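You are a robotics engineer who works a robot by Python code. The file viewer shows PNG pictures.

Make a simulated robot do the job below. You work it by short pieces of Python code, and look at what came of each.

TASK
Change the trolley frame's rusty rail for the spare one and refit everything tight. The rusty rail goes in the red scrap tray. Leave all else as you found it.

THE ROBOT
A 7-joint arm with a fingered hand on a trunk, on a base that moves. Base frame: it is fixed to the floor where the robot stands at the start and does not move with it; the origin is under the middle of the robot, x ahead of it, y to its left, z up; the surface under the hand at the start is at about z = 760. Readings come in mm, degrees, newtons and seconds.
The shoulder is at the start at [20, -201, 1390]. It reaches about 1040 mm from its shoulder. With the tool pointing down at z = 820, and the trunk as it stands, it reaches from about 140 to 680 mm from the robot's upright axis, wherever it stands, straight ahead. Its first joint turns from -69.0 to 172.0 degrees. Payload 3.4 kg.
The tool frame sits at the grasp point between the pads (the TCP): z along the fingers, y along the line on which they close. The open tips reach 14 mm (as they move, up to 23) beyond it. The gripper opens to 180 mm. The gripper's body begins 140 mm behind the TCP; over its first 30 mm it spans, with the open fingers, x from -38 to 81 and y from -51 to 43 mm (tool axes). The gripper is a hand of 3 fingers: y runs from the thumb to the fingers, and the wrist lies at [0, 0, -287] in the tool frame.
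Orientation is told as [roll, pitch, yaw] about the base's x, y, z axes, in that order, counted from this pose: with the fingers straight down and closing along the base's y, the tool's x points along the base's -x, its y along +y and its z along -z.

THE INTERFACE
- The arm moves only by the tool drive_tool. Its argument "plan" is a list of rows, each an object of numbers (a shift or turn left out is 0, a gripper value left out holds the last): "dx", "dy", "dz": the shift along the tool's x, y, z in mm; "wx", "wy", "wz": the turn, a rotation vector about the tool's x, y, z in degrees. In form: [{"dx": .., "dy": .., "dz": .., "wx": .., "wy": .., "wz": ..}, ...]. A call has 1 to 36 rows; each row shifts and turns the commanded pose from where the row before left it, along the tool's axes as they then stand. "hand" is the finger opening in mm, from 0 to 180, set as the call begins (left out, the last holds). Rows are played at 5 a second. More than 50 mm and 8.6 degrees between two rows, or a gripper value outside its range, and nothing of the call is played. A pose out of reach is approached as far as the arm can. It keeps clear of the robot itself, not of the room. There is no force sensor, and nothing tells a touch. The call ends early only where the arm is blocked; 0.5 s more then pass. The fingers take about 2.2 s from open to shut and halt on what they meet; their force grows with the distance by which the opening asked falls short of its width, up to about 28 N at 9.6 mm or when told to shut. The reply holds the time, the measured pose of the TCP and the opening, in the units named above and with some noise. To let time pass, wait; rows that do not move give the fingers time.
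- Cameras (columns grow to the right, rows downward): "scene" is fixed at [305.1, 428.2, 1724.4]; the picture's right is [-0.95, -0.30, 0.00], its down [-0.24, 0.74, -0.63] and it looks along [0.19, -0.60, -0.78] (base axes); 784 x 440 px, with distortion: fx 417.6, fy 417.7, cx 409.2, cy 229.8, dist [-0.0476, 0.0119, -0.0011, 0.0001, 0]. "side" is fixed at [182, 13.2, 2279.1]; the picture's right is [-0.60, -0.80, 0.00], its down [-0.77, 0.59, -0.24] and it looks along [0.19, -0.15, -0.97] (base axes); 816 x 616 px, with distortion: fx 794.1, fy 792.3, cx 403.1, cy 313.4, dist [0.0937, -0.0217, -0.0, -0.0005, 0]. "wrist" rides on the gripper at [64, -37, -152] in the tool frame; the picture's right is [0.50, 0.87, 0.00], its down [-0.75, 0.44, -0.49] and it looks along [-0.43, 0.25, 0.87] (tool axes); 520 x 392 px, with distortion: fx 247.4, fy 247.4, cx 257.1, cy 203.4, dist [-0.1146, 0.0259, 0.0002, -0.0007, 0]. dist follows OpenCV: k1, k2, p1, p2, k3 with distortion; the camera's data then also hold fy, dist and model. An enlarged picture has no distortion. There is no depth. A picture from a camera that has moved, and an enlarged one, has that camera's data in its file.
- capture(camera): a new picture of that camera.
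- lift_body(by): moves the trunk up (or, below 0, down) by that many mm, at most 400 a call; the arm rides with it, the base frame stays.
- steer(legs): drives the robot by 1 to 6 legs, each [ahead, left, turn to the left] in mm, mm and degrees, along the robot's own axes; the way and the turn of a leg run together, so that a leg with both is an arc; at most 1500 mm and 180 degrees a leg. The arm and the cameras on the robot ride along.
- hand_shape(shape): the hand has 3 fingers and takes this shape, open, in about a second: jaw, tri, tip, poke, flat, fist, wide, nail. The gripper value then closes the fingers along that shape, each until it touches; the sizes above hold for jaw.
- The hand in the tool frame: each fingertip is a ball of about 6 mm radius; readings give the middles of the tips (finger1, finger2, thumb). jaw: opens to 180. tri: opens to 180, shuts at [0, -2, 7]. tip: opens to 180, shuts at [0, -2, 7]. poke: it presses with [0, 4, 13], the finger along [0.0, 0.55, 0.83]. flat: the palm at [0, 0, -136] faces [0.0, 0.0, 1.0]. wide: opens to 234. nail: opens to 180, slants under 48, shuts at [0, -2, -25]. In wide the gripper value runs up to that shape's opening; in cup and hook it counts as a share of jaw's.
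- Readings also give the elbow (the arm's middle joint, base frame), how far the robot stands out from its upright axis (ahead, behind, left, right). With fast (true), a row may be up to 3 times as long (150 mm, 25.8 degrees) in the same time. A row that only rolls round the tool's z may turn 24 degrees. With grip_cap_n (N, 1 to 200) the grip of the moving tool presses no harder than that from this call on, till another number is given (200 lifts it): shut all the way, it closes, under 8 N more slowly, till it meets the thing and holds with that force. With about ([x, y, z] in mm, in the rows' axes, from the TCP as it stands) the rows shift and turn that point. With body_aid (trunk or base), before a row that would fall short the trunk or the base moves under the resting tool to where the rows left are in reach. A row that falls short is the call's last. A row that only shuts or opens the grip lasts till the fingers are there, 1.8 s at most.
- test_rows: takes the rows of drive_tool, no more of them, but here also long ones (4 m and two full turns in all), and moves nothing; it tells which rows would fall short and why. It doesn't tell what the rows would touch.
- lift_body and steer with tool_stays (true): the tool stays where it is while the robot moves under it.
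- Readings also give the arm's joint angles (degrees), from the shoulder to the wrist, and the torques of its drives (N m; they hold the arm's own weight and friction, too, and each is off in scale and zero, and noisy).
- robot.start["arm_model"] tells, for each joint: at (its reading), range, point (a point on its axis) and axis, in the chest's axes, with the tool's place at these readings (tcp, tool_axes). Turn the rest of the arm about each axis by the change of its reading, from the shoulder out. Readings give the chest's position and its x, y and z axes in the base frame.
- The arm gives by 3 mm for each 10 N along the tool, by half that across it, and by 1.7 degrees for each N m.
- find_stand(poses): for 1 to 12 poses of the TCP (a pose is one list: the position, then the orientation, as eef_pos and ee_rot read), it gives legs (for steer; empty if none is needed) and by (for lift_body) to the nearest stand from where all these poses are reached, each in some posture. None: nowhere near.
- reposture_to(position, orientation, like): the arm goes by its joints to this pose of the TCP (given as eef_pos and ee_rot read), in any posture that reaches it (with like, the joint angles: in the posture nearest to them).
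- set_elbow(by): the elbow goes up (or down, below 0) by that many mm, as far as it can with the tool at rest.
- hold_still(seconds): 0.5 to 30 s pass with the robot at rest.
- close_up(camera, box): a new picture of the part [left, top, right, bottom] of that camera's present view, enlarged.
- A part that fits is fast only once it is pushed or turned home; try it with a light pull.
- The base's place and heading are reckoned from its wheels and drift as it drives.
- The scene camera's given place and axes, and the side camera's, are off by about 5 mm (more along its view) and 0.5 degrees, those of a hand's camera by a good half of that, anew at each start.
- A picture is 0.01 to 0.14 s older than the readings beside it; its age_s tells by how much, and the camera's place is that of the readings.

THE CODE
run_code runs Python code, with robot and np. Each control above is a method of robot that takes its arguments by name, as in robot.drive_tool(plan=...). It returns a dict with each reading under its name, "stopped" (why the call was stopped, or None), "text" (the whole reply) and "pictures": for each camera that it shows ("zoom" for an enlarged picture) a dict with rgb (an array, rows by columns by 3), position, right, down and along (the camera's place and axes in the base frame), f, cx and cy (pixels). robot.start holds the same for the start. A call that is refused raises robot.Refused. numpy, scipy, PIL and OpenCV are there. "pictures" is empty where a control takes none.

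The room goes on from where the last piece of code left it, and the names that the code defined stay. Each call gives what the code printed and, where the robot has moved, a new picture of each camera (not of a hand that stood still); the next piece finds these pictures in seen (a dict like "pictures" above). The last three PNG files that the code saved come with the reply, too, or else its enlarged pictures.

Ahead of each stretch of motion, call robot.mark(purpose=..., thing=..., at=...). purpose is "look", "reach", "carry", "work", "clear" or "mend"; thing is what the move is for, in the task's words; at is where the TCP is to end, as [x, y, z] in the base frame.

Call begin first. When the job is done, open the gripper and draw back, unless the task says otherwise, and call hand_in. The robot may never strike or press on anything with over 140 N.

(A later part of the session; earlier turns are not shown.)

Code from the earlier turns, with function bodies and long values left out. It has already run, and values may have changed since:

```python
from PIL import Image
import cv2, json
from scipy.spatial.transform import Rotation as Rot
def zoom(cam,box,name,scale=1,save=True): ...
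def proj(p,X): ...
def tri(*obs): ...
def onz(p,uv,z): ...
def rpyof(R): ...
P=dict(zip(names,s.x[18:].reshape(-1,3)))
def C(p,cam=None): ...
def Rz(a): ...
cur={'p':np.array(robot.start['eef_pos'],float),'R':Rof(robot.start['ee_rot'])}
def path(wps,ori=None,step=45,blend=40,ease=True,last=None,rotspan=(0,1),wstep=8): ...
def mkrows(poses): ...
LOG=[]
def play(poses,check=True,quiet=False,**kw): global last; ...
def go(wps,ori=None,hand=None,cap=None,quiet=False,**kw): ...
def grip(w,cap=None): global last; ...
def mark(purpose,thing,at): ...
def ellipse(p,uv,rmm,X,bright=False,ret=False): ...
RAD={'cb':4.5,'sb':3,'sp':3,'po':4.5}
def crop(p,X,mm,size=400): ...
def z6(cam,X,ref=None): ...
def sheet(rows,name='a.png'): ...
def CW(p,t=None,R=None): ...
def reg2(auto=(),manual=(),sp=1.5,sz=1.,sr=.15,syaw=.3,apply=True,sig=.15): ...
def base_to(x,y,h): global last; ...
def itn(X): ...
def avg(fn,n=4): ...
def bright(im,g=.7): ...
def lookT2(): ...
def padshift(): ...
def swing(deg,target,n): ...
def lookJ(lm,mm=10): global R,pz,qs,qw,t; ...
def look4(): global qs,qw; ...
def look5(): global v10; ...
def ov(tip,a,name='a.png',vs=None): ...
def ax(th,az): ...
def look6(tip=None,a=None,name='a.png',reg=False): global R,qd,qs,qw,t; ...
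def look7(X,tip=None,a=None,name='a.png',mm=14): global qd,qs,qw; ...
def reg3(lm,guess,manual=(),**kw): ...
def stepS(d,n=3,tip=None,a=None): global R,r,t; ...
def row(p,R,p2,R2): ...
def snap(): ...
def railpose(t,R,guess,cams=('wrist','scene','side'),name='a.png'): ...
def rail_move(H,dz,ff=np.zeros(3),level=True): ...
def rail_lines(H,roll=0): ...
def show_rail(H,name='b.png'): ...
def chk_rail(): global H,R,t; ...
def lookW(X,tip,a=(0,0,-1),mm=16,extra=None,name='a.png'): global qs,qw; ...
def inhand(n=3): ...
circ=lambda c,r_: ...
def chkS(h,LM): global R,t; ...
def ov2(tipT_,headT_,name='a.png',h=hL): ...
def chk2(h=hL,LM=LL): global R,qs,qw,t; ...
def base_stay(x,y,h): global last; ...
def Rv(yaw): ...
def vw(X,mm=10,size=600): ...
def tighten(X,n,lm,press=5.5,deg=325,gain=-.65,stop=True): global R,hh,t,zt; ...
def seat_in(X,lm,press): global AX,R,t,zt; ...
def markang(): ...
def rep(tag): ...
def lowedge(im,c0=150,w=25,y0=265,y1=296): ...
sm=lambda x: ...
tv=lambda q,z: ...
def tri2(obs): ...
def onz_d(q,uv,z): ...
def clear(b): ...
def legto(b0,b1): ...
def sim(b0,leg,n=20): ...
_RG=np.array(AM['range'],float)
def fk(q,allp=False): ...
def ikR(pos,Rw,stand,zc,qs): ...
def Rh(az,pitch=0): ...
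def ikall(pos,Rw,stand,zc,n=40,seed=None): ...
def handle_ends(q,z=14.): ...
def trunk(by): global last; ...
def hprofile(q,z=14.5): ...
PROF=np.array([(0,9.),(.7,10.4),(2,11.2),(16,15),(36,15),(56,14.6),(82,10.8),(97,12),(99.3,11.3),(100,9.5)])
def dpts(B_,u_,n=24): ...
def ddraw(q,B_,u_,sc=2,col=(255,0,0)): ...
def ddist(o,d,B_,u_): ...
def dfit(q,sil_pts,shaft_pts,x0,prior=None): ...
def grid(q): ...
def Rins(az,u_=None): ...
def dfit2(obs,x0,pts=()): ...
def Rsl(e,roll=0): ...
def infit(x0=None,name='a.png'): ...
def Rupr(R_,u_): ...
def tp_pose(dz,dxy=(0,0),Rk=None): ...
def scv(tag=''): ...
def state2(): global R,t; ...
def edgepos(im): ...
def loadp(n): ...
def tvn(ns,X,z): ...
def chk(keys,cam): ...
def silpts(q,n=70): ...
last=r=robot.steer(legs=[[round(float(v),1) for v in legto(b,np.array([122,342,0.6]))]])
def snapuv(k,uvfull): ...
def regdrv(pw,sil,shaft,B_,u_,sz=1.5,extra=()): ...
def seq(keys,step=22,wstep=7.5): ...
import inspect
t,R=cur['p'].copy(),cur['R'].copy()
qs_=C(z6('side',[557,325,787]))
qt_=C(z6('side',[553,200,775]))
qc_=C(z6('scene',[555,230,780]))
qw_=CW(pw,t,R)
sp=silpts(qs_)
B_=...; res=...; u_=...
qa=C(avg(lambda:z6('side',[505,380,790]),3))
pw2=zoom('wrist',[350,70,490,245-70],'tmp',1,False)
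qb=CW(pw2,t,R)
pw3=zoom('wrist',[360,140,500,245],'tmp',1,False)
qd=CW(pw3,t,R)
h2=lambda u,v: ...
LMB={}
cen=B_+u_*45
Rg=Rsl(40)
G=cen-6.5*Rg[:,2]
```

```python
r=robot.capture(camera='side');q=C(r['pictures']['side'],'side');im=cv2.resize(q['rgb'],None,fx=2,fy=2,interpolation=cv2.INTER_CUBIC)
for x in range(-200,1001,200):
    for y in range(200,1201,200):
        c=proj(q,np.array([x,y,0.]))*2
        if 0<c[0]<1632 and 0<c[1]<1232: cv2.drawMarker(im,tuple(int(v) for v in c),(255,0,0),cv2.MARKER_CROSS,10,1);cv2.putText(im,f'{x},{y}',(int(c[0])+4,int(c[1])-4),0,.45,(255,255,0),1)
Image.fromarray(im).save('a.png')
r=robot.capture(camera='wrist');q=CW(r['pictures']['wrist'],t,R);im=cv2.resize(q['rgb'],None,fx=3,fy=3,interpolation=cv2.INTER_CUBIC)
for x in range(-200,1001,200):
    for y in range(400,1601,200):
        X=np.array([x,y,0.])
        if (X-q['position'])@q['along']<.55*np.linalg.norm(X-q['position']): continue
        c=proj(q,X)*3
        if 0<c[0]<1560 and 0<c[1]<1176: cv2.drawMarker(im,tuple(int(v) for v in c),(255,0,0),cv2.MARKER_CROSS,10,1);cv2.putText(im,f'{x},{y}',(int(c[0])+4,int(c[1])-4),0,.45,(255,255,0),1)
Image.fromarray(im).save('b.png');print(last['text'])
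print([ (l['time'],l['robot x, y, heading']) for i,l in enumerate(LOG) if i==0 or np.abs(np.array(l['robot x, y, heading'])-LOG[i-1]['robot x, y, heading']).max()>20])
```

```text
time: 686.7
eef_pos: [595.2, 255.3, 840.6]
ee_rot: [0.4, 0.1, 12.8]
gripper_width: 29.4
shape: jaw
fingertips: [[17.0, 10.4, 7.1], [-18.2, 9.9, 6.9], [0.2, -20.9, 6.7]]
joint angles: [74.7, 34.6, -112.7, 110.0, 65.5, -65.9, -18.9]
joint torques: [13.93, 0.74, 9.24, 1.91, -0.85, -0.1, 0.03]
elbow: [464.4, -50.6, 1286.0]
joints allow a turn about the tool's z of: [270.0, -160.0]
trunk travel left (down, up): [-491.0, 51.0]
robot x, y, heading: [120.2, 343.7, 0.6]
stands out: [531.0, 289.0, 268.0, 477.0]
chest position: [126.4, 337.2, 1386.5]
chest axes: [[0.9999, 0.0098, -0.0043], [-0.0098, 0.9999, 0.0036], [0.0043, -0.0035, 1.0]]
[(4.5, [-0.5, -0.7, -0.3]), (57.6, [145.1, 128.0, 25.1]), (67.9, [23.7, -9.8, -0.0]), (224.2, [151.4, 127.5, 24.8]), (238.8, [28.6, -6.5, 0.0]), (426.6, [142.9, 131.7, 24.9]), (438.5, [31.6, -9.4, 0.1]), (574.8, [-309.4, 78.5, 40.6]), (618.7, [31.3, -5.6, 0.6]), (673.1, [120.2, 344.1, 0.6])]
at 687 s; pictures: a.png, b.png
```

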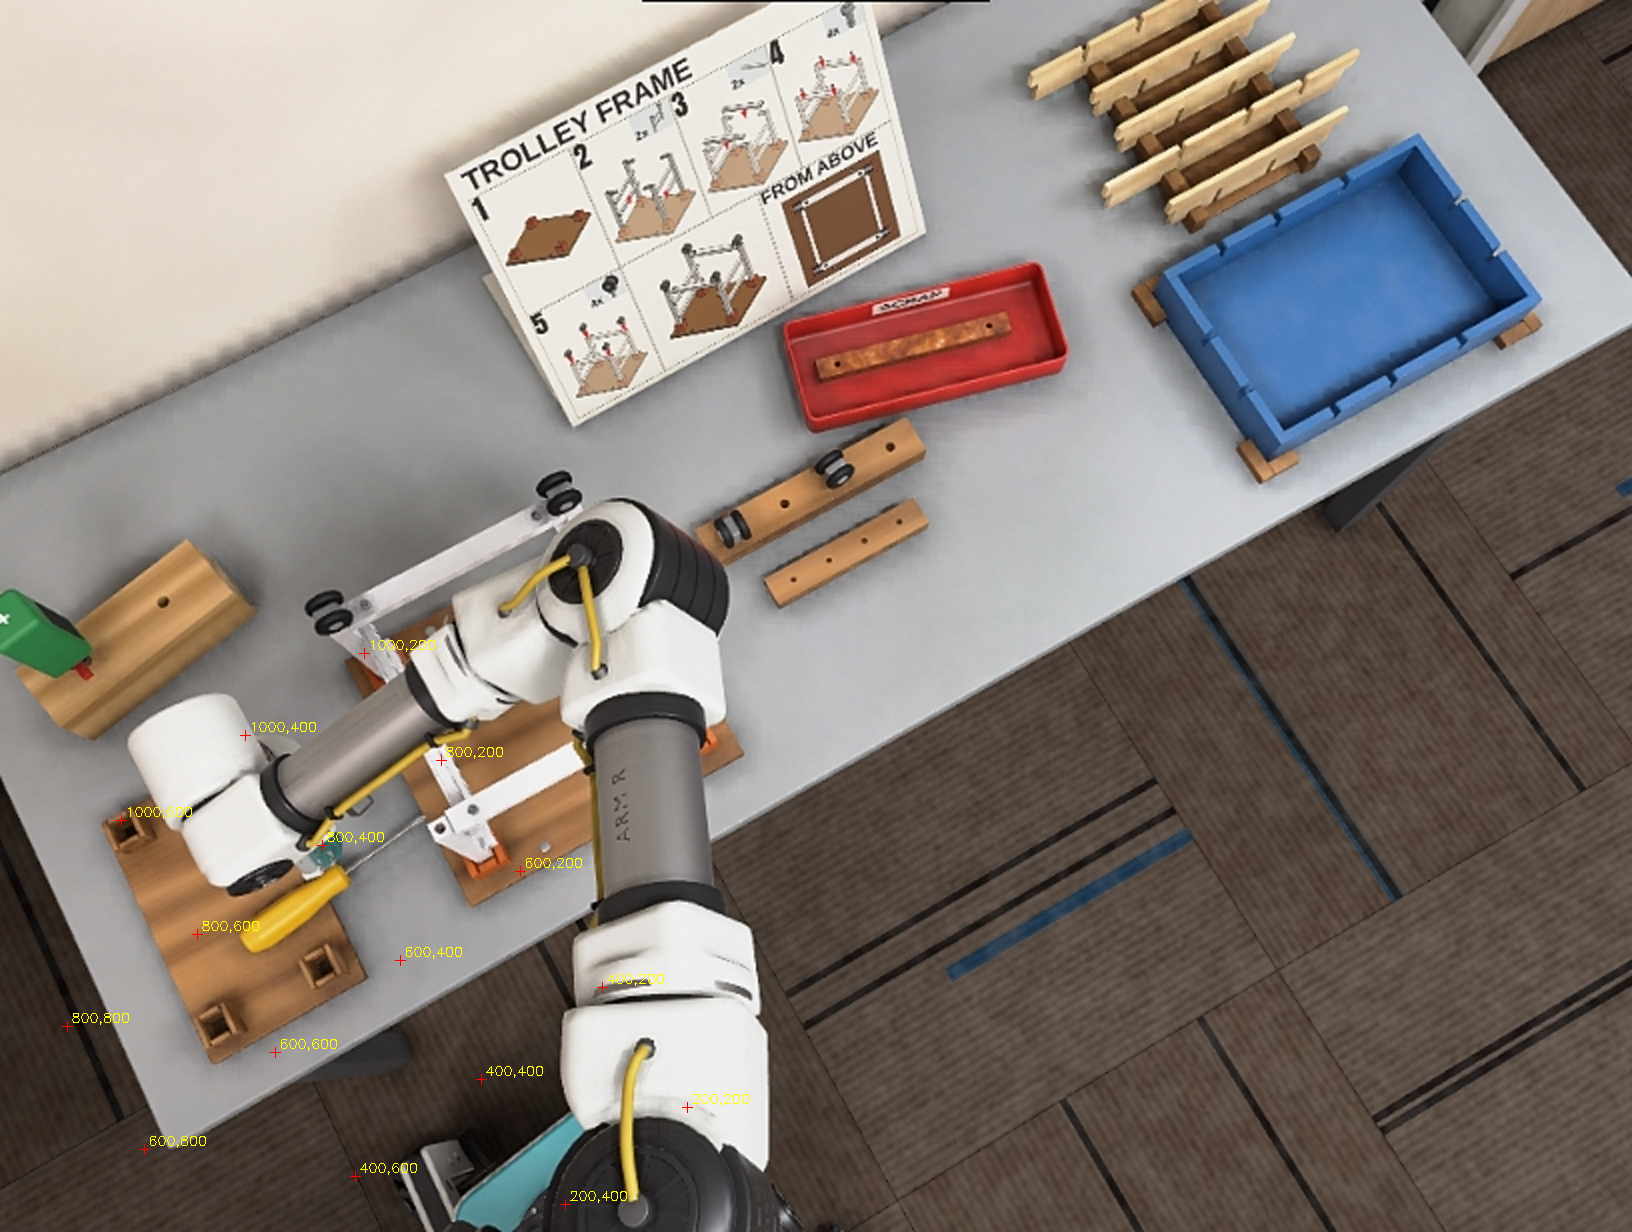

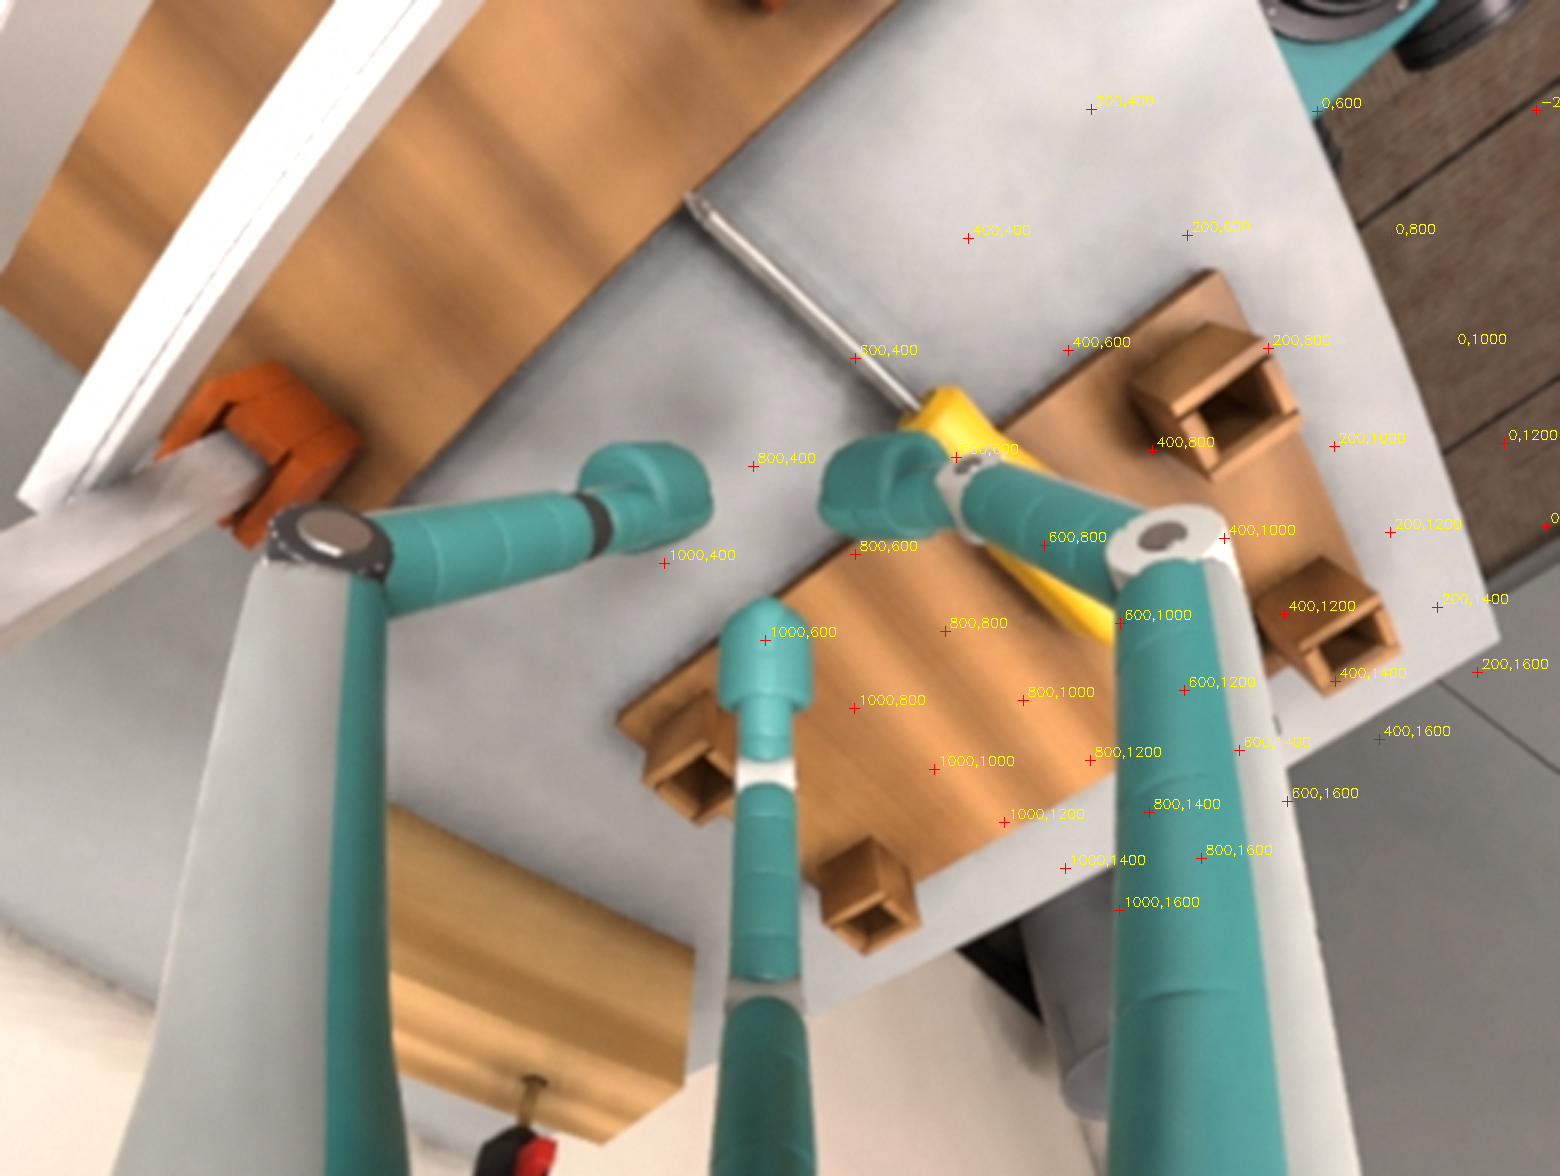

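```python
q_now=np.array(last['joint angles']);YH=P['yhole'];print(YH)
def Rpick(e,dy=0): return Rz(dy)@Rsl(e)
Rg=Rpick(43,0);cen=B_+u_*47;cen[2]=770.5+19.3;G=cen-6.5*Rg[:,2]
uh=np.array([0,-np.sin(np.radians(28)),np.cos(np.radians(28))])
Ru0=Rupr(Rg,uh);print(rpyof(Ru0),Ru0[:,2])
def track(poses,st,zc,q0):
    q=q0.copy();out=[]
    for p_,R_ in poses:
        q,e,pp=ikR(p_,R_,st,zc,q);out.append((q.copy(),e,pp))
    return out
def interp(a,b,n):
    rv=Rot.from_matrix(a[1].T@b[1]).as_rotvec();return [(a[0]+(b[0]-a[0])*f,a[1]@Rot.from_rotvec(rv*f).as_matrix()) for f in np.linspace(0,1,n+1)[1:]]
mar=lambda q:np.min(np.minimum(q-_RG[:,0],_RG[:,1]-q))
res_=[]
for st in [(150,700,0),(150,800,0),(200,750,-10),(200,800,-10),(200,850,-10),(250,800,-20),(250,850,-20),(250,850,0),(300,850,-30),(200,800,-30),(300,900,-20),(250,780,-35)]:
    o=ikall(G,Rg,st,1386,n=12,seed=[60,20,-110,85,40,-90,-10])
    o=[a for a in o if a[2][3][2]>1080]
    line=[st]
    if o:
        a=o[0];line+=[round(a[0]),a[1].round().tolist(),a[2][3].round().tolist()]
        for yw in(-60,-90,-120):
            Ri=Rz(yw)@Ru0;tr=track(interp((G,Rg),(G+[60,0,150],Rg),3)+interp((G+[60,0,150],Rg),(YH+[0,0,160],Ri),8)+[(YH+[0,0,80],Ri)],st,1386,a[1])
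            line.append((yw,round(min(mar(x[0]) for x in tr)),round(max(x[1] for x in tr),1),tr[-1][0].round().tolist()))
    print(*line,sep='\n    ')
```

```text
[852.04 250.66 832.73]
[28.    0.    0.87] [-0.01  0.47 -0.88]
(150, 700, 0)
    18
    [63.0, 40.0, -124.0, 104.0, 45.0, -97.0, -4.0]
    [442.0, 279.0, 1229.0]
    (-60, 7, np.float64(0.0), [67.0, 56.0, -86.0, 69.0, 95.0, -45.0, -24.0])
    (-90, 7, np.float64(0.0), [64.0, 59.0, -89.0, 82.0, 63.0, -43.0, 35.0])
    (-120, 7, np.float64(0.0), [63.0, 53.0, -88.0, 83.0, 47.0, -58.0, 74.0])
(150, 800, 0)
    23
    [59.0, 51.0, -120.0, 102.0, 37.0, -92.0, -13.0]
    [389.0, 321.0, 1241.0]
    (-60, 12, np.float64(0.0), [65.0, 51.0, -76.0, 43.0, 105.0, -55.0, -49.0])
    (-90, 12, np.float64(0.0), [64.0, 59.0, -85.0, 69.0, 78.0, -41.0, 13.0])
    (-120, 12, np.float64(0.0), [61.0, 56.0, -84.0, 73.0, 54.0, -51.0, 60.0])
(200, 750, -10)
    15
    [57.0, 40.0, -118.0, 104.0, 34.0, -100.0, -12.0]
    [396.0, 283.0, 1207.0]
    (-60, 4, np.float64(0.0), [62.0, 48.0, -74.0, 64.0, 91.0, -53.0, -32.0])
    (-90, 4, np.float64(0.0), [58.0, 52.0, -76.0, 80.0, 62.0, -49.0, 22.0])
    (-120, 4, np.float64(0.0), [55.0, 47.0, -74.0, 81.0, 43.0, -61.0, 63.0])
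(200, 800, -10)
    22
    [62.0, 44.0, -125.0, 104.0, 34.0, -93.0, -13.0]
    [392.0, 314.0, 1236.0]
    (-60, 11, np.float64(0.0), [67.0, 46.0, -80.0, 51.0, 102.0, -54.0, -45.0])
    (-90, 11, np.float64(0.0), [65.0, 53.0, -86.0, 73.0, 73.0, -43.0, 14.0])
    (-120, 11, np.float64(0.0), [62.0, 49.0, -85.0, 76.0, 51.0, -54.0, 60.0])
(200, 850, -10)
    21
    [46.0, 51.0, -103.0, 100.0, 23.0, -94.0, -27.0]
    [321.0, 343.0, 1201.0]
    (-60, 9, np.float64(2.2), [67.0, 33.0, -56.0, 21.0, 90.0, -65.0, -64.0])
    (-90, 9, np.float64(0.0), [53.0, 48.0, -58.0, 62.0, 69.0, -53.0, -2.0])
    (-120, 9, np.float64(0.0), [49.0, 45.0, -57.0, 68.0, 45.0, -60.0, 42.0])
(250, 800, -20)
    17
    [64.0, 37.0, -130.0, 105.0, 32.0, -94.0, -13.0]
    [393.0, 310.0, 1232.0]
    (-60, 11, np.float64(0.0), [68.0, 40.0, -81.0, 56.0, 99.0, -54.0, -43.0])
    (-90, 11, np.float64(0.0), [66.0, 46.0, -86.0, 76.0, 70.0, -45.0, 14.0])
    (-120, 11, np.float64(0.0), [63.0, 42.0, -85.0, 79.0, 48.0, -56.0, 59.0])
(250, 850, -20)
    23
    [59.0, 44.0, -121.0, 102.0, 26.0, -92.0, -21.0]
    [347.0, 340.0, 1223.0]
    (-60, 12, np.float64(0.1), [68.0, 32.0, -71.0, 34.0, 98.0, -62.0, -58.0])
    (-90, 12, np.float64(0.0), [62.0, 44.0, -76.0, 66.0, 74.0, -48.0, 1.0])
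    (-120, 12, np.float64(0.0), [59.0, 42.0, -75.0, 72.0, 49.0, -56.0, 48.0])
(250, 850, 0)
    23
    [47.0, 64.0, -114.0, 111.0, 24.0, -92.0, -11.0]
    [404.0, 320.0, 1247.0]
    (-60, 11, np.float64(0.0), [60.0, 69.0, -79.0, 64.0, 110.0, -49.0, -48.0])
    (-90, 11, np.float64(0.0), [59.0, 75.0, -86.0, 83.0, 78.0, -36.0, 14.0])
    (-120, 11, np.float64(0.0), [55.0, 72.0, -83.0, 89.0, 51.0, -47.0, 65.0])
(300, 850, -30)
    21
    [61.0, 39.0, -126.0, 104.0, 23.0, -92.0, -23.0]
    [341.0, 343.0, 1220.0]
    (-60, 13, np.float64(0.1), [68.0, 26.0, -73.0, 40.0, 96.0, -63.0, -57.0])
    (-90, 13, np.float64(0.0), [63.0, 37.0, -77.0, 68.0, 72.0, -50.0, -1.0])
    (-120, 13, np.float64(0.0), [59.0, 35.0, -75.0, 74.0, 47.0, -58.0, 45.0])
(200, 800, -30)
    23
    [63.0, 24.0, -123.0, 92.0, 32.0, -92.0, -25.0]
    [325.0, 346.0, 1208.0]
    (-60, 13, np.float64(28.2), [71.0, 9.0, -68.0, 20.0, 90.0, -61.0, -59.0])
    (-90, 13, np.float64(0.0), [66.0, 17.0, -73.0, 44.0, 71.0, -52.0, -7.0])
    (-120, 13, np.float64(0.0), [63.0, 16.0, -75.0, 51.0, 48.0, -57.0, 40.0])
(300, 900, -20)
    27
    [53.0, 54.0, -116.0, 104.0, 18.0, -88.0, -25.0]
    [331.0, 366.0, 1228.0]
    (-60, 15, np.float64(0.1), [66.0, 37.0, -68.0, 35.0, 99.0, -65.0, -64.0])
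    (-90, 15, np.float64(0.0), [60.0, 50.0, -73.0, 68.0, 78.0, -48.0, -6.0])
    (-120, 15, np.float64(0.0), [55.0, 49.0, -72.0, 76.0, 51.0, -54.0, 43.0])
(250, 780, -35)
    19
    [61.0, 23.0, -124.0, 97.0, 28.0, -96.0, -24.0]
    [334.0, 324.0, 1197.0]
    (-60, 8, np.float64(0.3), [70.0, 8.0, -68.0, 26.0, 88.0, -63.0, -57.0])
    (-90, 8, np.float64(0.0), [61.0, 21.0, -71.0, 61.0, 62.0, -56.0, 2.0])
    (-120, 8, np.float64(0.0), [58.0, 17.0, -71.0, 65.0, 40.0, -63.0, 44.0])
at 687 s; pictures: none, as the robot has not moved
```

```python
Rg=Rpick(43,0);cen=B_+u_*47;cen[2]=770.5+19.3;G=cen-6.5*Rg[:,2];print(G)
mark('mend','the yellow screwdriver lying on the socket board',G)
r=base_to(150,811,0.6)
print(cur['p'],rpyof(cur['R']),r['joint angles'],r['chest position'])
hov=G+np.array([0,22,48])
ps=path([[585,520,880],hov],Rg,blend=80,step=40,rotspan=(0,.85))
print(robot.test_rows(plan=mkrows(ps+[(G+[0,10,24],Rg),(G,Rg)]))['text'])
```

```text
[552.09 325.34 794.23]
t 690.1 pos [627.9 721.3 840.2] d [-1.8 10.3  0.2] rot [0.5, 0.1, 12.5] w 29.4 stop None
   q [74.7, 34.5, -112.7, 109.9, 65.6, -65.9, -18.8] tq [14.78, 1.14, 8.89, 1.97, -0.94, -0.17, 0.03] chest [156.4, 802.7, 1387.2]
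base [150.3, 807.5, 0.6]
[629.7 711.  840. ] [ 0.   0.  11.7] [74.7, 34.5, -112.7, 109.9, 65.6, -65.9, -18.8] [156.4, 802.7, 1387.2]
every row is in reach
fingertips at the last pose, as now bent (base frame): [[537.0, 335.0, 781.0], [573.0, 336.0, 781.0], [555.0, 315.0, 803.0]]
at 690 s; pictures: scene, wrist, side
```

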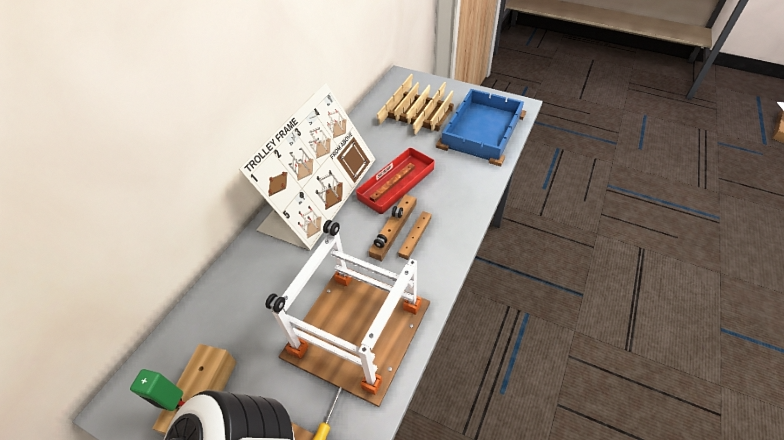

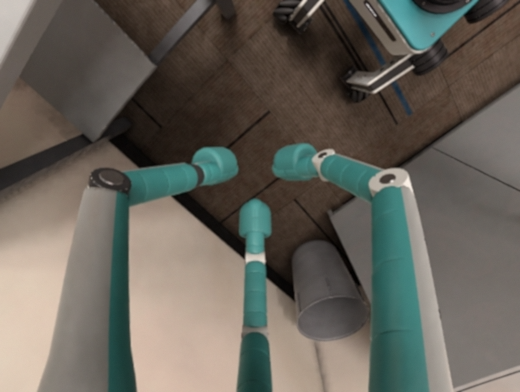

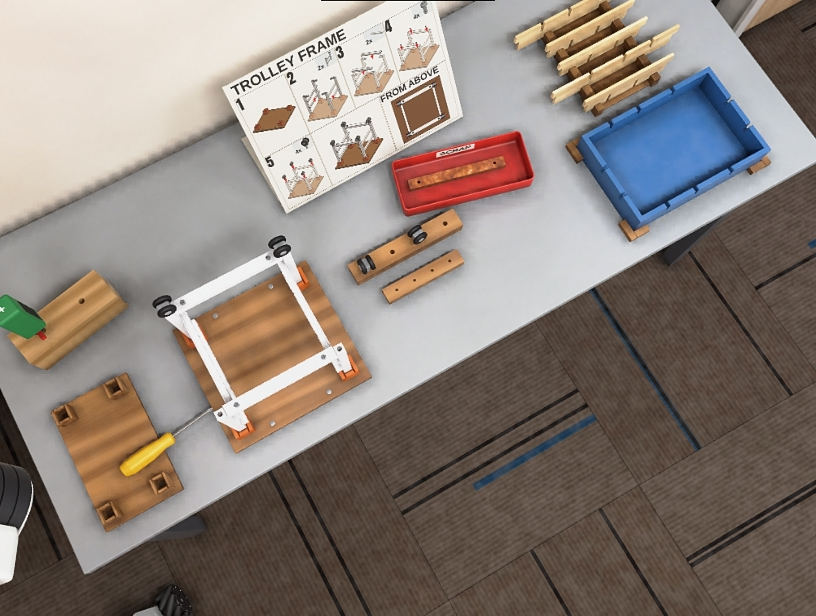

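```python
def chk3(keys):
    for k in keys:
        o=[]
        for cam in('scene','side'):
            q=C(avg(lambda:z6(cam,P[k]),4));uv,e=ellipse(q,proj(q,P[k]),RAD[k[:2]],P[k],bright=k[:2]=='bo',ret=True)[:2];o.append((onz(q,uv,P[k][2])-P[k])[:2].round(2).tolist()+[round(e,2)])
        print(k,o)
chk3(['postL','postR','bolt1','bolt2','bolt3','cb2','cb4','sb1','sb2','sb3','sb4'])
s0=robot.start['pictures']['side']['rgb'];s1=robot.capture(camera='side')['pictures']['side']['rgb'];FREE={'side':s1,'scene':robot.capture(camera='scene')['pictures']['scene']['rgb']}
sheet([[s0,s1]],'a.png')
ZC={(k,cam):avg(lambda:z6(cam,P[k]+[0,0,15]),5) for k in('cb1','cb3') for cam in('scene','side')}
ZS={cam:avg(lambda:z6(cam,P['yhole']),4) for cam in('scene','side')}
sheet([[crop(C(ZC[k,cam]),P[k]+[0,0,18],32,480)['rgb'] for k in('cb1','cb3') for cam in('scene','side')]],'b.png')
```

```text
postL [[-0.61, -0.45, np.float64(0.15)], [-0.69, -0.46, np.float64(0.15)]]
postR [[-0.07, -0.42, np.float64(0.12)], [0.01, -0.39, np.float64(0.17)]]
bolt1 [[-0.13, 0.04, np.float64(0.22)], [-0.18, -0.19, np.float64(0.12)]]
bolt2 [[-0.21, -0.24, np.float64(0.16)], [-0.16, -0.25, np.float64(0.15)]]
bolt3 [[-0.22, 0.23, np.float64(0.21)], [-0.36, 0.09, np.float64(0.15)]]
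cb2 [[0.14, 0.12, np.float64(0.16)], [0.04, -0.0, np.float64(0.11)]]
cb4 [[-0.03, 0.12, np.float64(0.17)], [0.01, 0.07, np.float64(0.13)]]
sb1 [[0.06, 0.23, np.float64(0.13)], [0.02, 0.05, np.float64(0.13)]]
sb2 [[-0.05, 0.28, np.float64(0.14)], [0.01, -0.02, np.float64(0.1)]]
sb3 [[-0.14, 0.28, np.float64(0.21)], [-0.08, -0.0, np.float64(0.11)]]
sb4 [[-0.09, 0.11, np.float64(0.21)], [-0.03, 0.02, np.float64(0.12)]]
at 690 s; pictures: a.png, b.png
```

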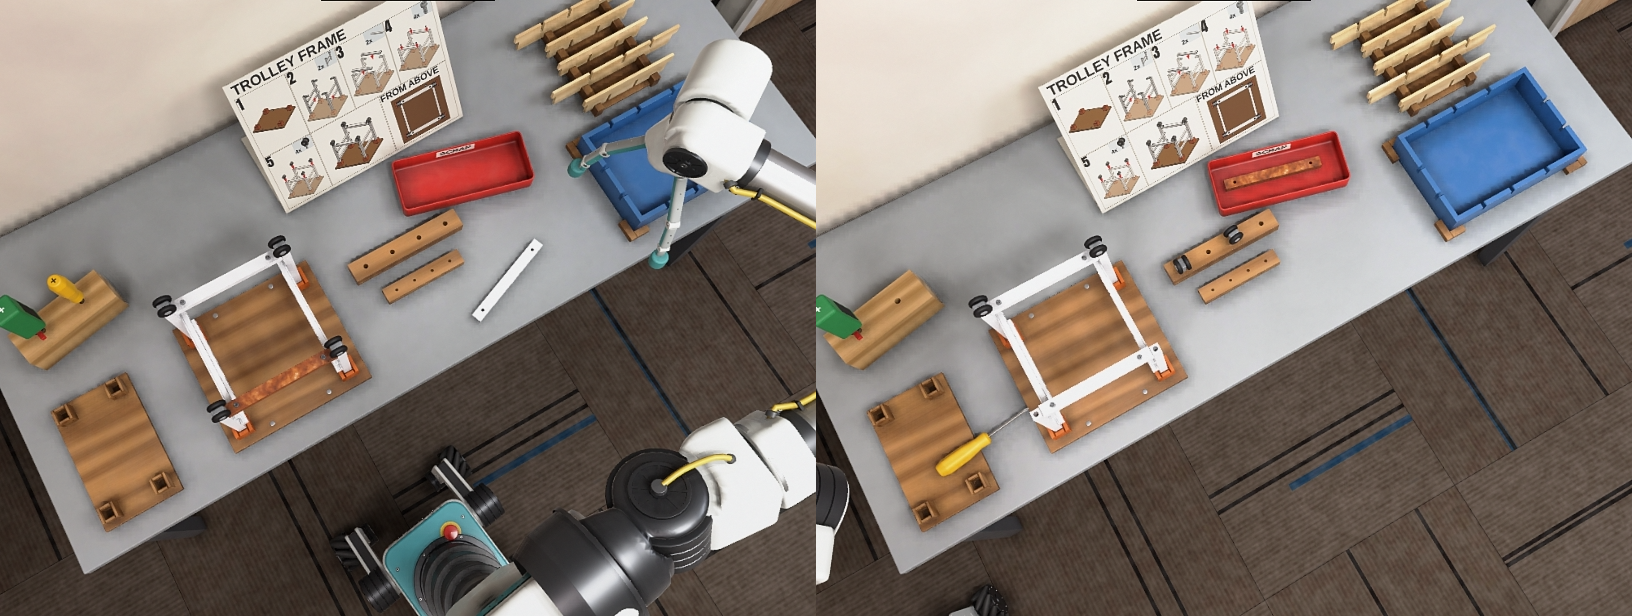

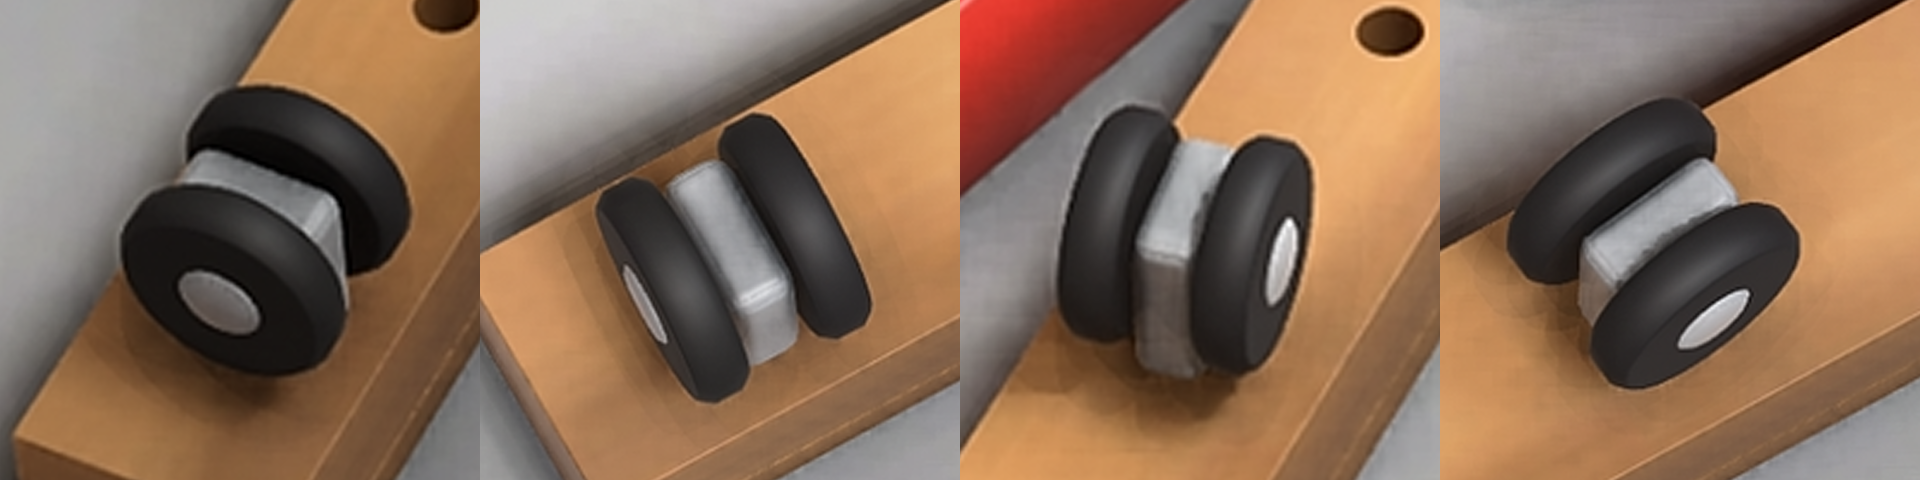

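```python
P['postL']=P['postL']+[-.65,-.46,0];P['postR']=P['postR']+[-.03,-.41,0]
r=play(ps,hand=50,grip_cap_n=15)
t,R=cur['p'].copy(),cur['R'].copy()
pw=zoom('wrist',[130,30,390,226],'tmp',1,False);q=CW(pw);im=ddraw(q,B_,u_,2)
for k,X in list(LMB.items())+[(k,P[k]) for k in('bolt2','bolt3','bolt1','postL')]:
    c=proj(q,X)*2
    if np.abs(c).max()<3000: cv2.drawMarker(im,tuple(int(round(v)) for v in c),(255,0,0),cv2.MARKER_CROSS,9,1)
Image.fromarray(im).save('a.png')
```

```text
t 693.0 pos [554.8 354.4 840.8] d [ 2.71  7.06 -1.43] rot [-46.7, 0.2, 1.7] w 50.7 stop None
   q [71.2, 51.0, -128.7, 112.0, 42.6, -95.6, -8.0] tq [10.49, 5.5, 5.96, 2.18, -0.97, -0.67, -0.06] chest [157.7, 801.3, 1383.4]
at 693 s; pictures: scene, wrist, side, a.png
```

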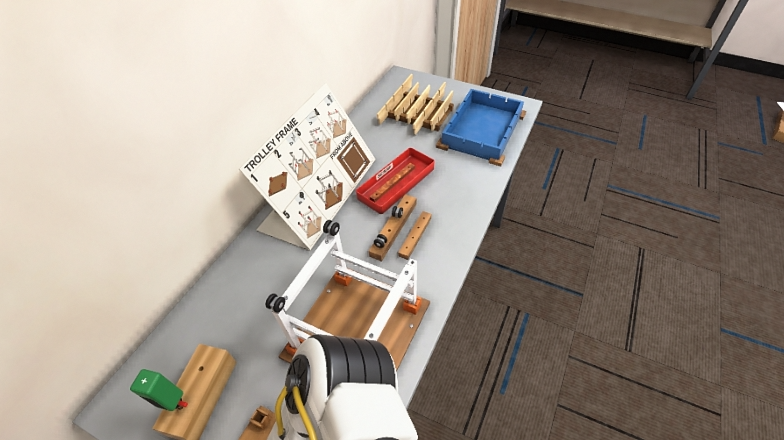

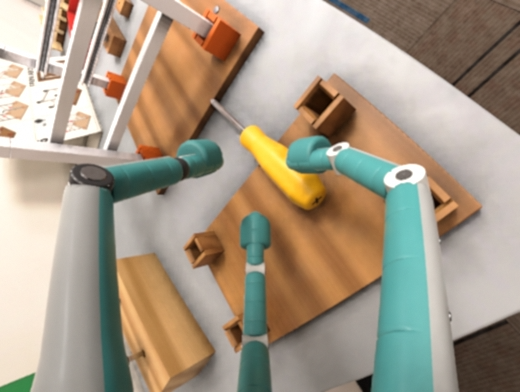

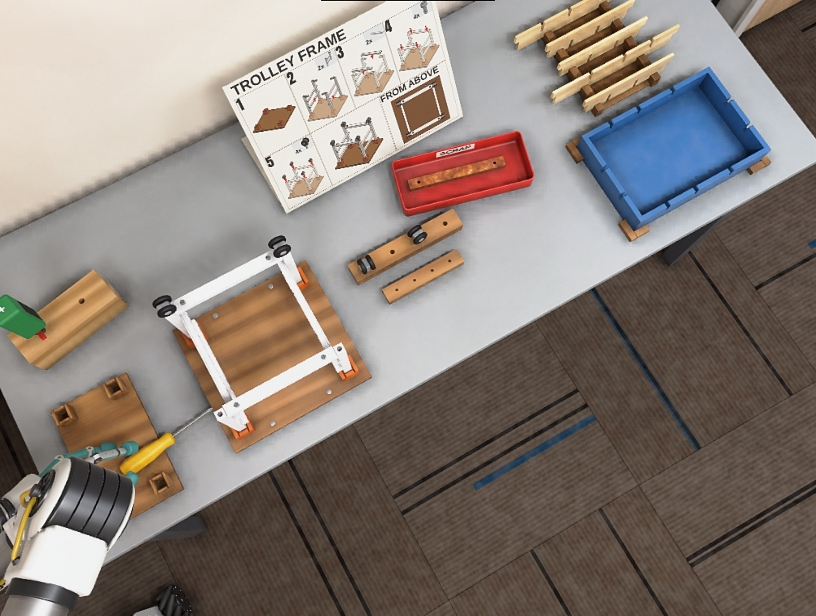

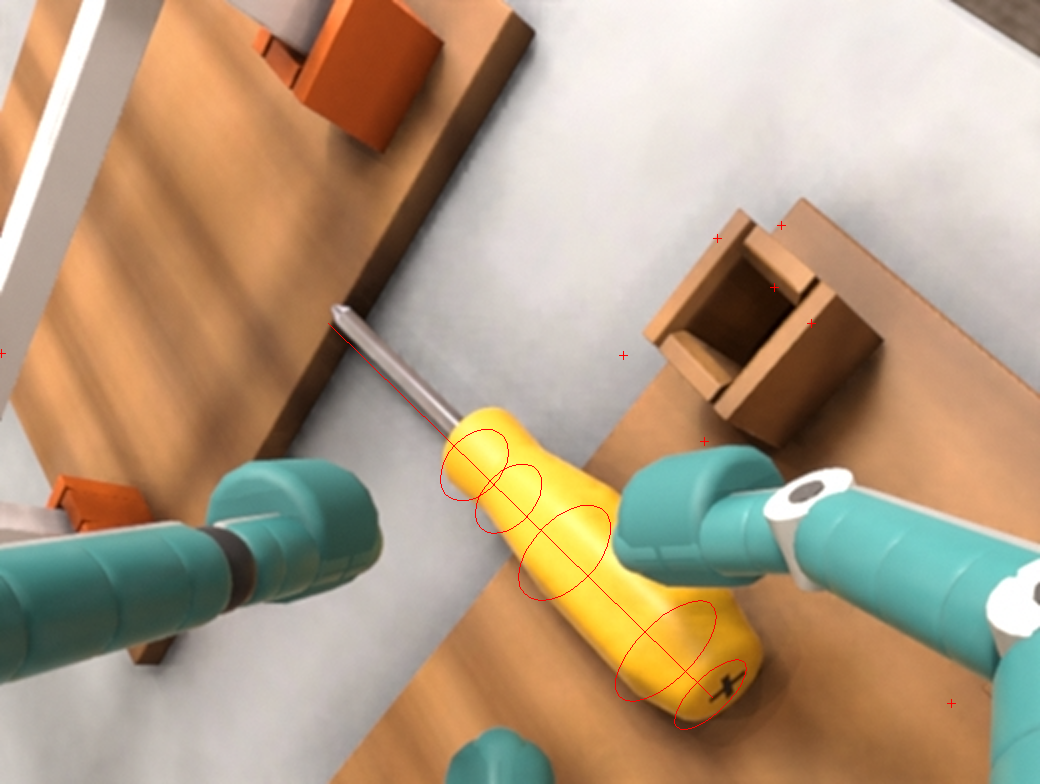

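```python
TIP=np.array([554.45,178.1,774.75])
man=[(LMB['s1_xlo_ylo'],pw,h2(740,208)),(LMB['s1_xhi_ylo'],pw,h2(643,334)),(LMB['s1_xhi_yhi'],pw,h2(727,422)),(LMB['s1_xlo_yhi'],pw,h2(836,294)),(LMB['bd_corner'],pw,h2(803,198)),(TIP,pw,h2(334,307)),(np.array([551.45,367.7,787.0]),pw,h2(727,687))]
t,R=reg2((),man,sp=12,sz=2,sr=.35,syaw=1.,sig=.4,apply=False)
q=CW(pw,t,R);mk=tri((q,h2(727,687)),(qs_,proj(qs_,B_)));print('butt',mk)
B2,u2,res=dfit2([(qs_,sp)],np.array([551.5,367.5,787,np.radians(-89),np.radians(-3.5)]),pts=[(qt_,np.array([463,260.]),190),(qc_,np.array([453,119.]),190),(q,h2(727,687),0)]);print(B2,u2)
Image.fromarray(ddraw(q,B2,u2,2)).save('a.png');print(np.array(last['eef_pos'])-t)
```

```text
reg [ 5.87 -2.78 -2.98  0.03 -0.14  0.15] res [-0.12  0.21 -0.5  -0.38 -0.43 -0.43  0.37  0.42  0.12  0.29  0.04 -0.07  0.63 -0.13] -> [557.97 344.56 839.25] [-46.97  -0.15   1.02]
butt (array([551.57, 367.3 , 787.19]), [0.39, 0.39])
[551.4  367.33 787.28] [ 0.02 -1.   -0.07]
[-3.17  9.84  1.55]
at 693 s; pictures: a.png
```

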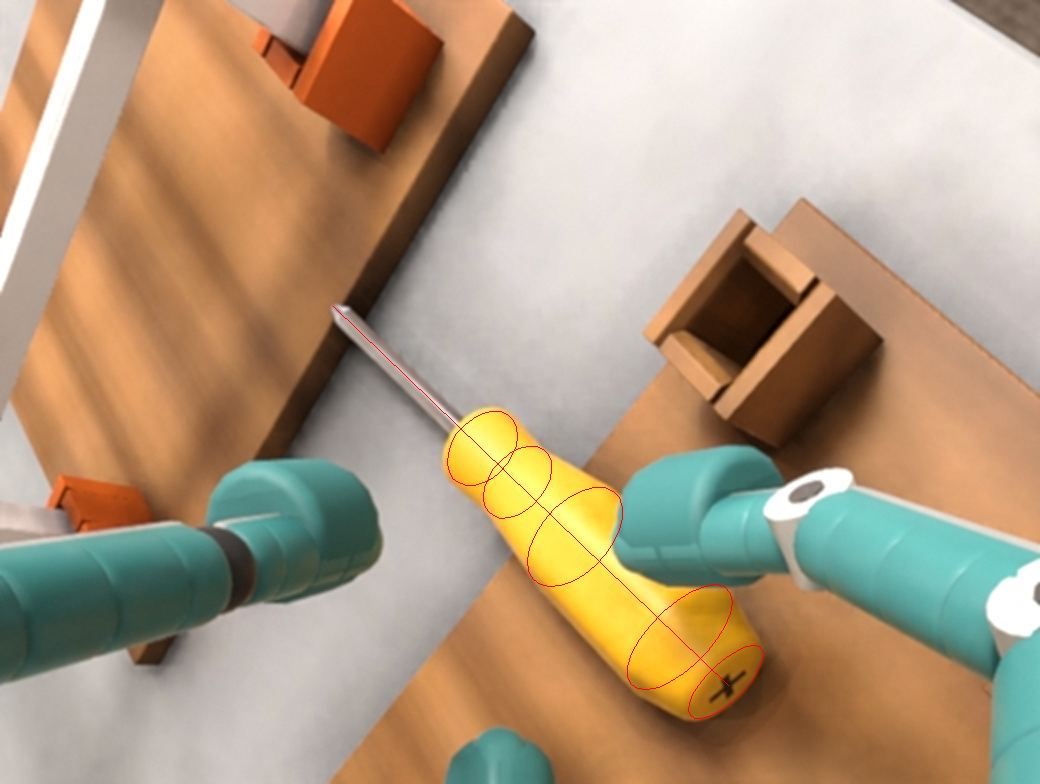

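```python
B_,u_=B2,u2;cur['p']=t.copy();cur['R']=Rz(.15)@cur['R']
r=go([G+[0,5,26],G+[0,2,9]],Rg,step=14,blend=10)
t,R=cur['p'].copy(),cur['R'].copy()
pw=zoom('wrist',[130,30,390,226],'tmp',1,False);q=CW(pw);im=ddraw(q,B_,u_,2)
for k,X in list(LMB.items()):
    c=proj(q,X)*2
    if np.abs(c).max()<3000: cv2.drawMarker(im,tuple(int(round(v)) for v in c),(255,0,0),cv2.MARKER_CROSS,9,1)
Image.fromarray(im).save('a.png')
qs2=C(z6('side',G));Image.fromarray(qs2['rgb']).save('b.png')
```

```text
t 694.5 pos [547.3 338.1 804.9] d [-4.79 10.76  1.67] rot [-46.7, 0.2, 1.7] w 50.7 stop None
   q [64.3, 51.2, -125.6, 106.4, 38.3, -92.6, -9.4] tq [10.07, 6.48, 5.68, 2.01, -0.93, -0.69, 0.02] chest [157.2, 801.1, 1387.6]
at 694 s; pictures: scene, wrist, side, a.png, b.png
```

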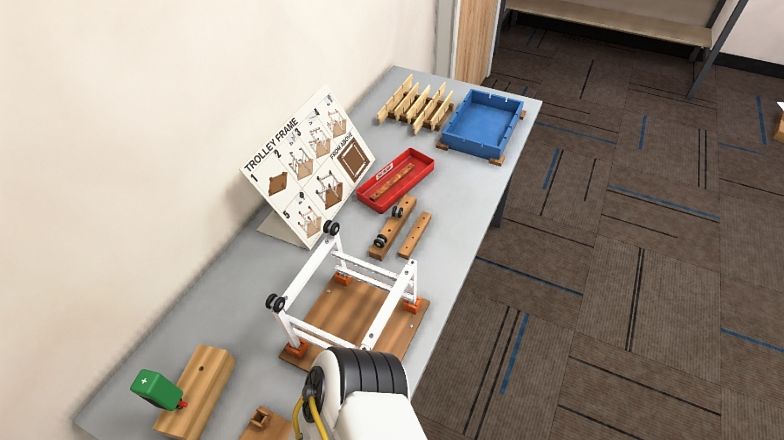

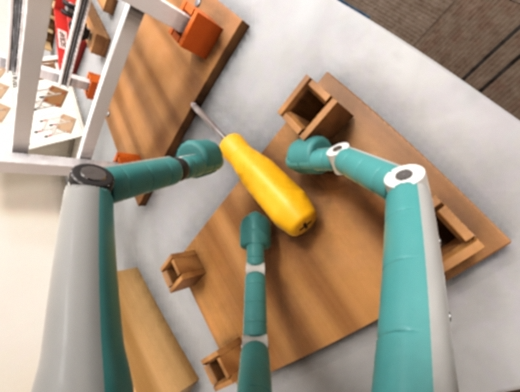

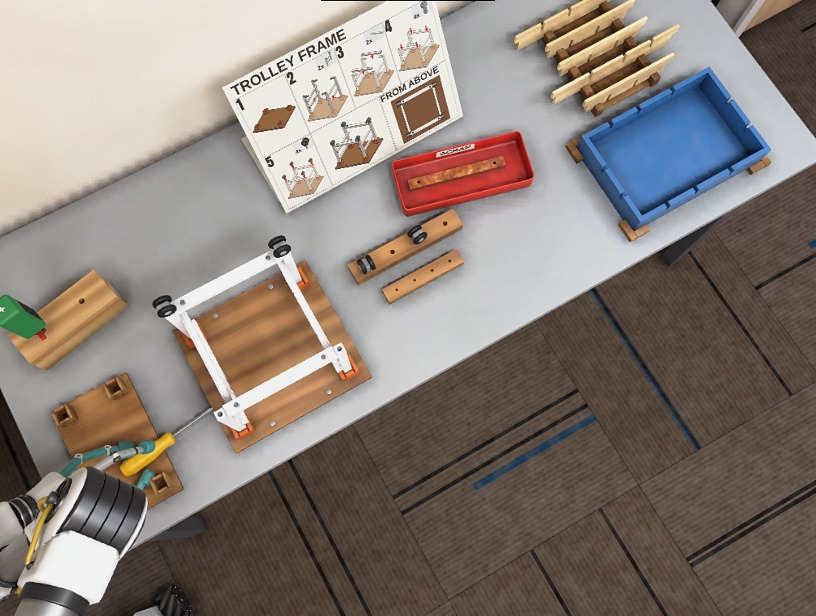

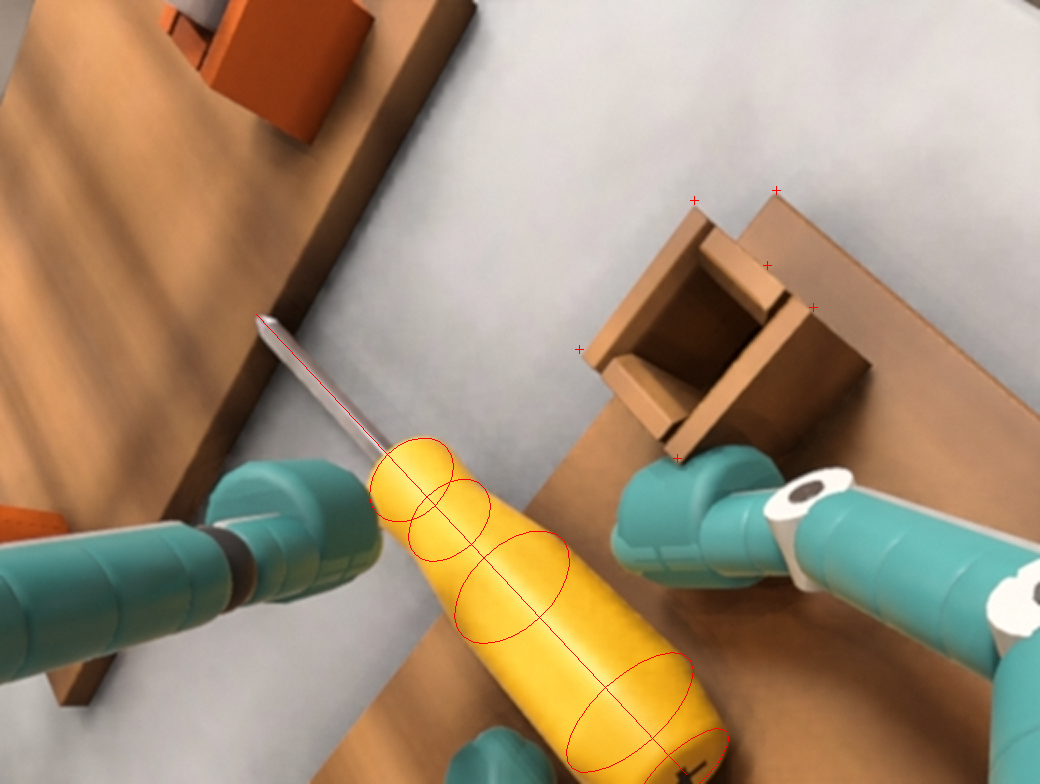

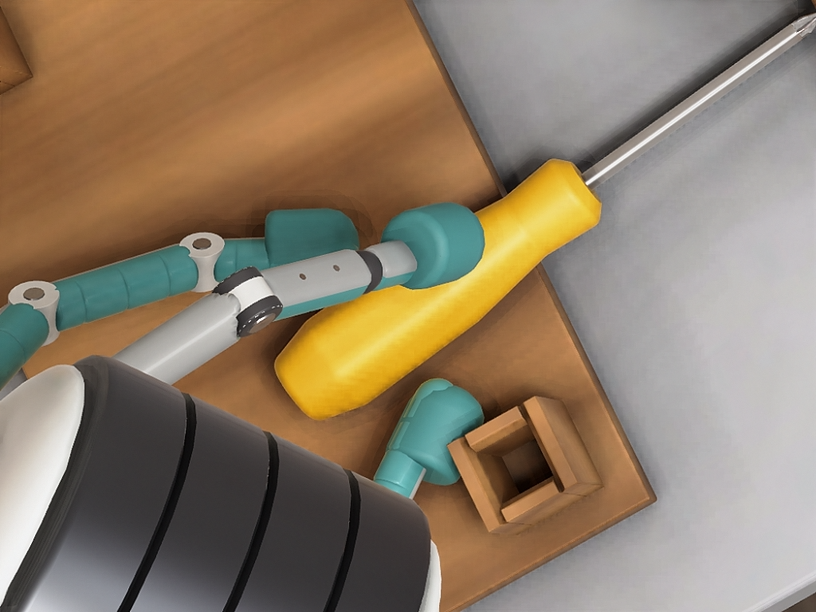

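```python
man=[(LMB['s1_xlo_ylo'],pw,h2(696,208)),(LMB['s1_xhi_ylo'],pw,h2(581,355)),(LMB['s1_xhi_yhi'],pw,h2(678,463)),(LMB['s1_xlo_yhi'],pw,h2(814,311)),(LMB['bd_corner'],pw,h2(777,195)),(TIP,pw,h2(259,317))]
t,R=reg2((),man,sp=3,sz=2,sr=.25,syaw=.4,sig=.4,apply=False);print(np.array(last['eef_pos'])-t)
cur['p']=t.copy();G2=G+[.8,0,0]
r=play([(t+(G2-t)*f,Rg) for f in(.4,.75,1)],hand=46)
r=grip(22,15)
pw=zoom('wrist',[130,70,390,266],'tmp',1,False);Image.fromarray(pw['rgb']).resize((1040,784),Image.BICUBIC).save('a.png')
qs2=C(z6('side',G));Image.fromarray(qs2['rgb']).save('b.png')
```

```text
reg [-0.56 -0.04  0.84  0.04  0.01  0.13] res [-0.07 -0.37 -0.06 -0.14  0.08 -0.07 -0.05  0.42  0.09  0.04 -0.    0.12] -> [551.53 327.29 804.07] [-46.96   0.01   1.  ]
[-4.23 10.81  0.83]
t 695.4 pos [550.3 335.8 795.8] d [-2.59 10.46  1.57] rot [-46.7, 0.2, 1.7] w 44.4 stop None
   q [63.5, 50.5, -125.5, 104.6, 38.2, -91.5, -9.5] tq [10.12, 6.34, 5.88, 1.91, -0.92, -0.67, -0.04] chest [157.2, 801.1, 1387.6]
t 696.6 pos [550.2 335.8 795.7] d [-2.69 10.46  1.47] rot [-46.8, 0.2, 1.7] w 31.4 stop None
   q [63.4, 50.4, -125.6, 104.5, 38.1, -91.6, -9.5] tq [10.17, 6.31, 5.91, 2.2, -0.8, -0.79, -0.01] chest [157.2, 801.1, 1387.6]
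   tips [[18.8, 10.0, 5.7], [-17.3, 9.0, 6.0], [-0.4, -16.2, 4.6]]
at 697 s; pictures: scene, wrist, side, a.png, b.png
```

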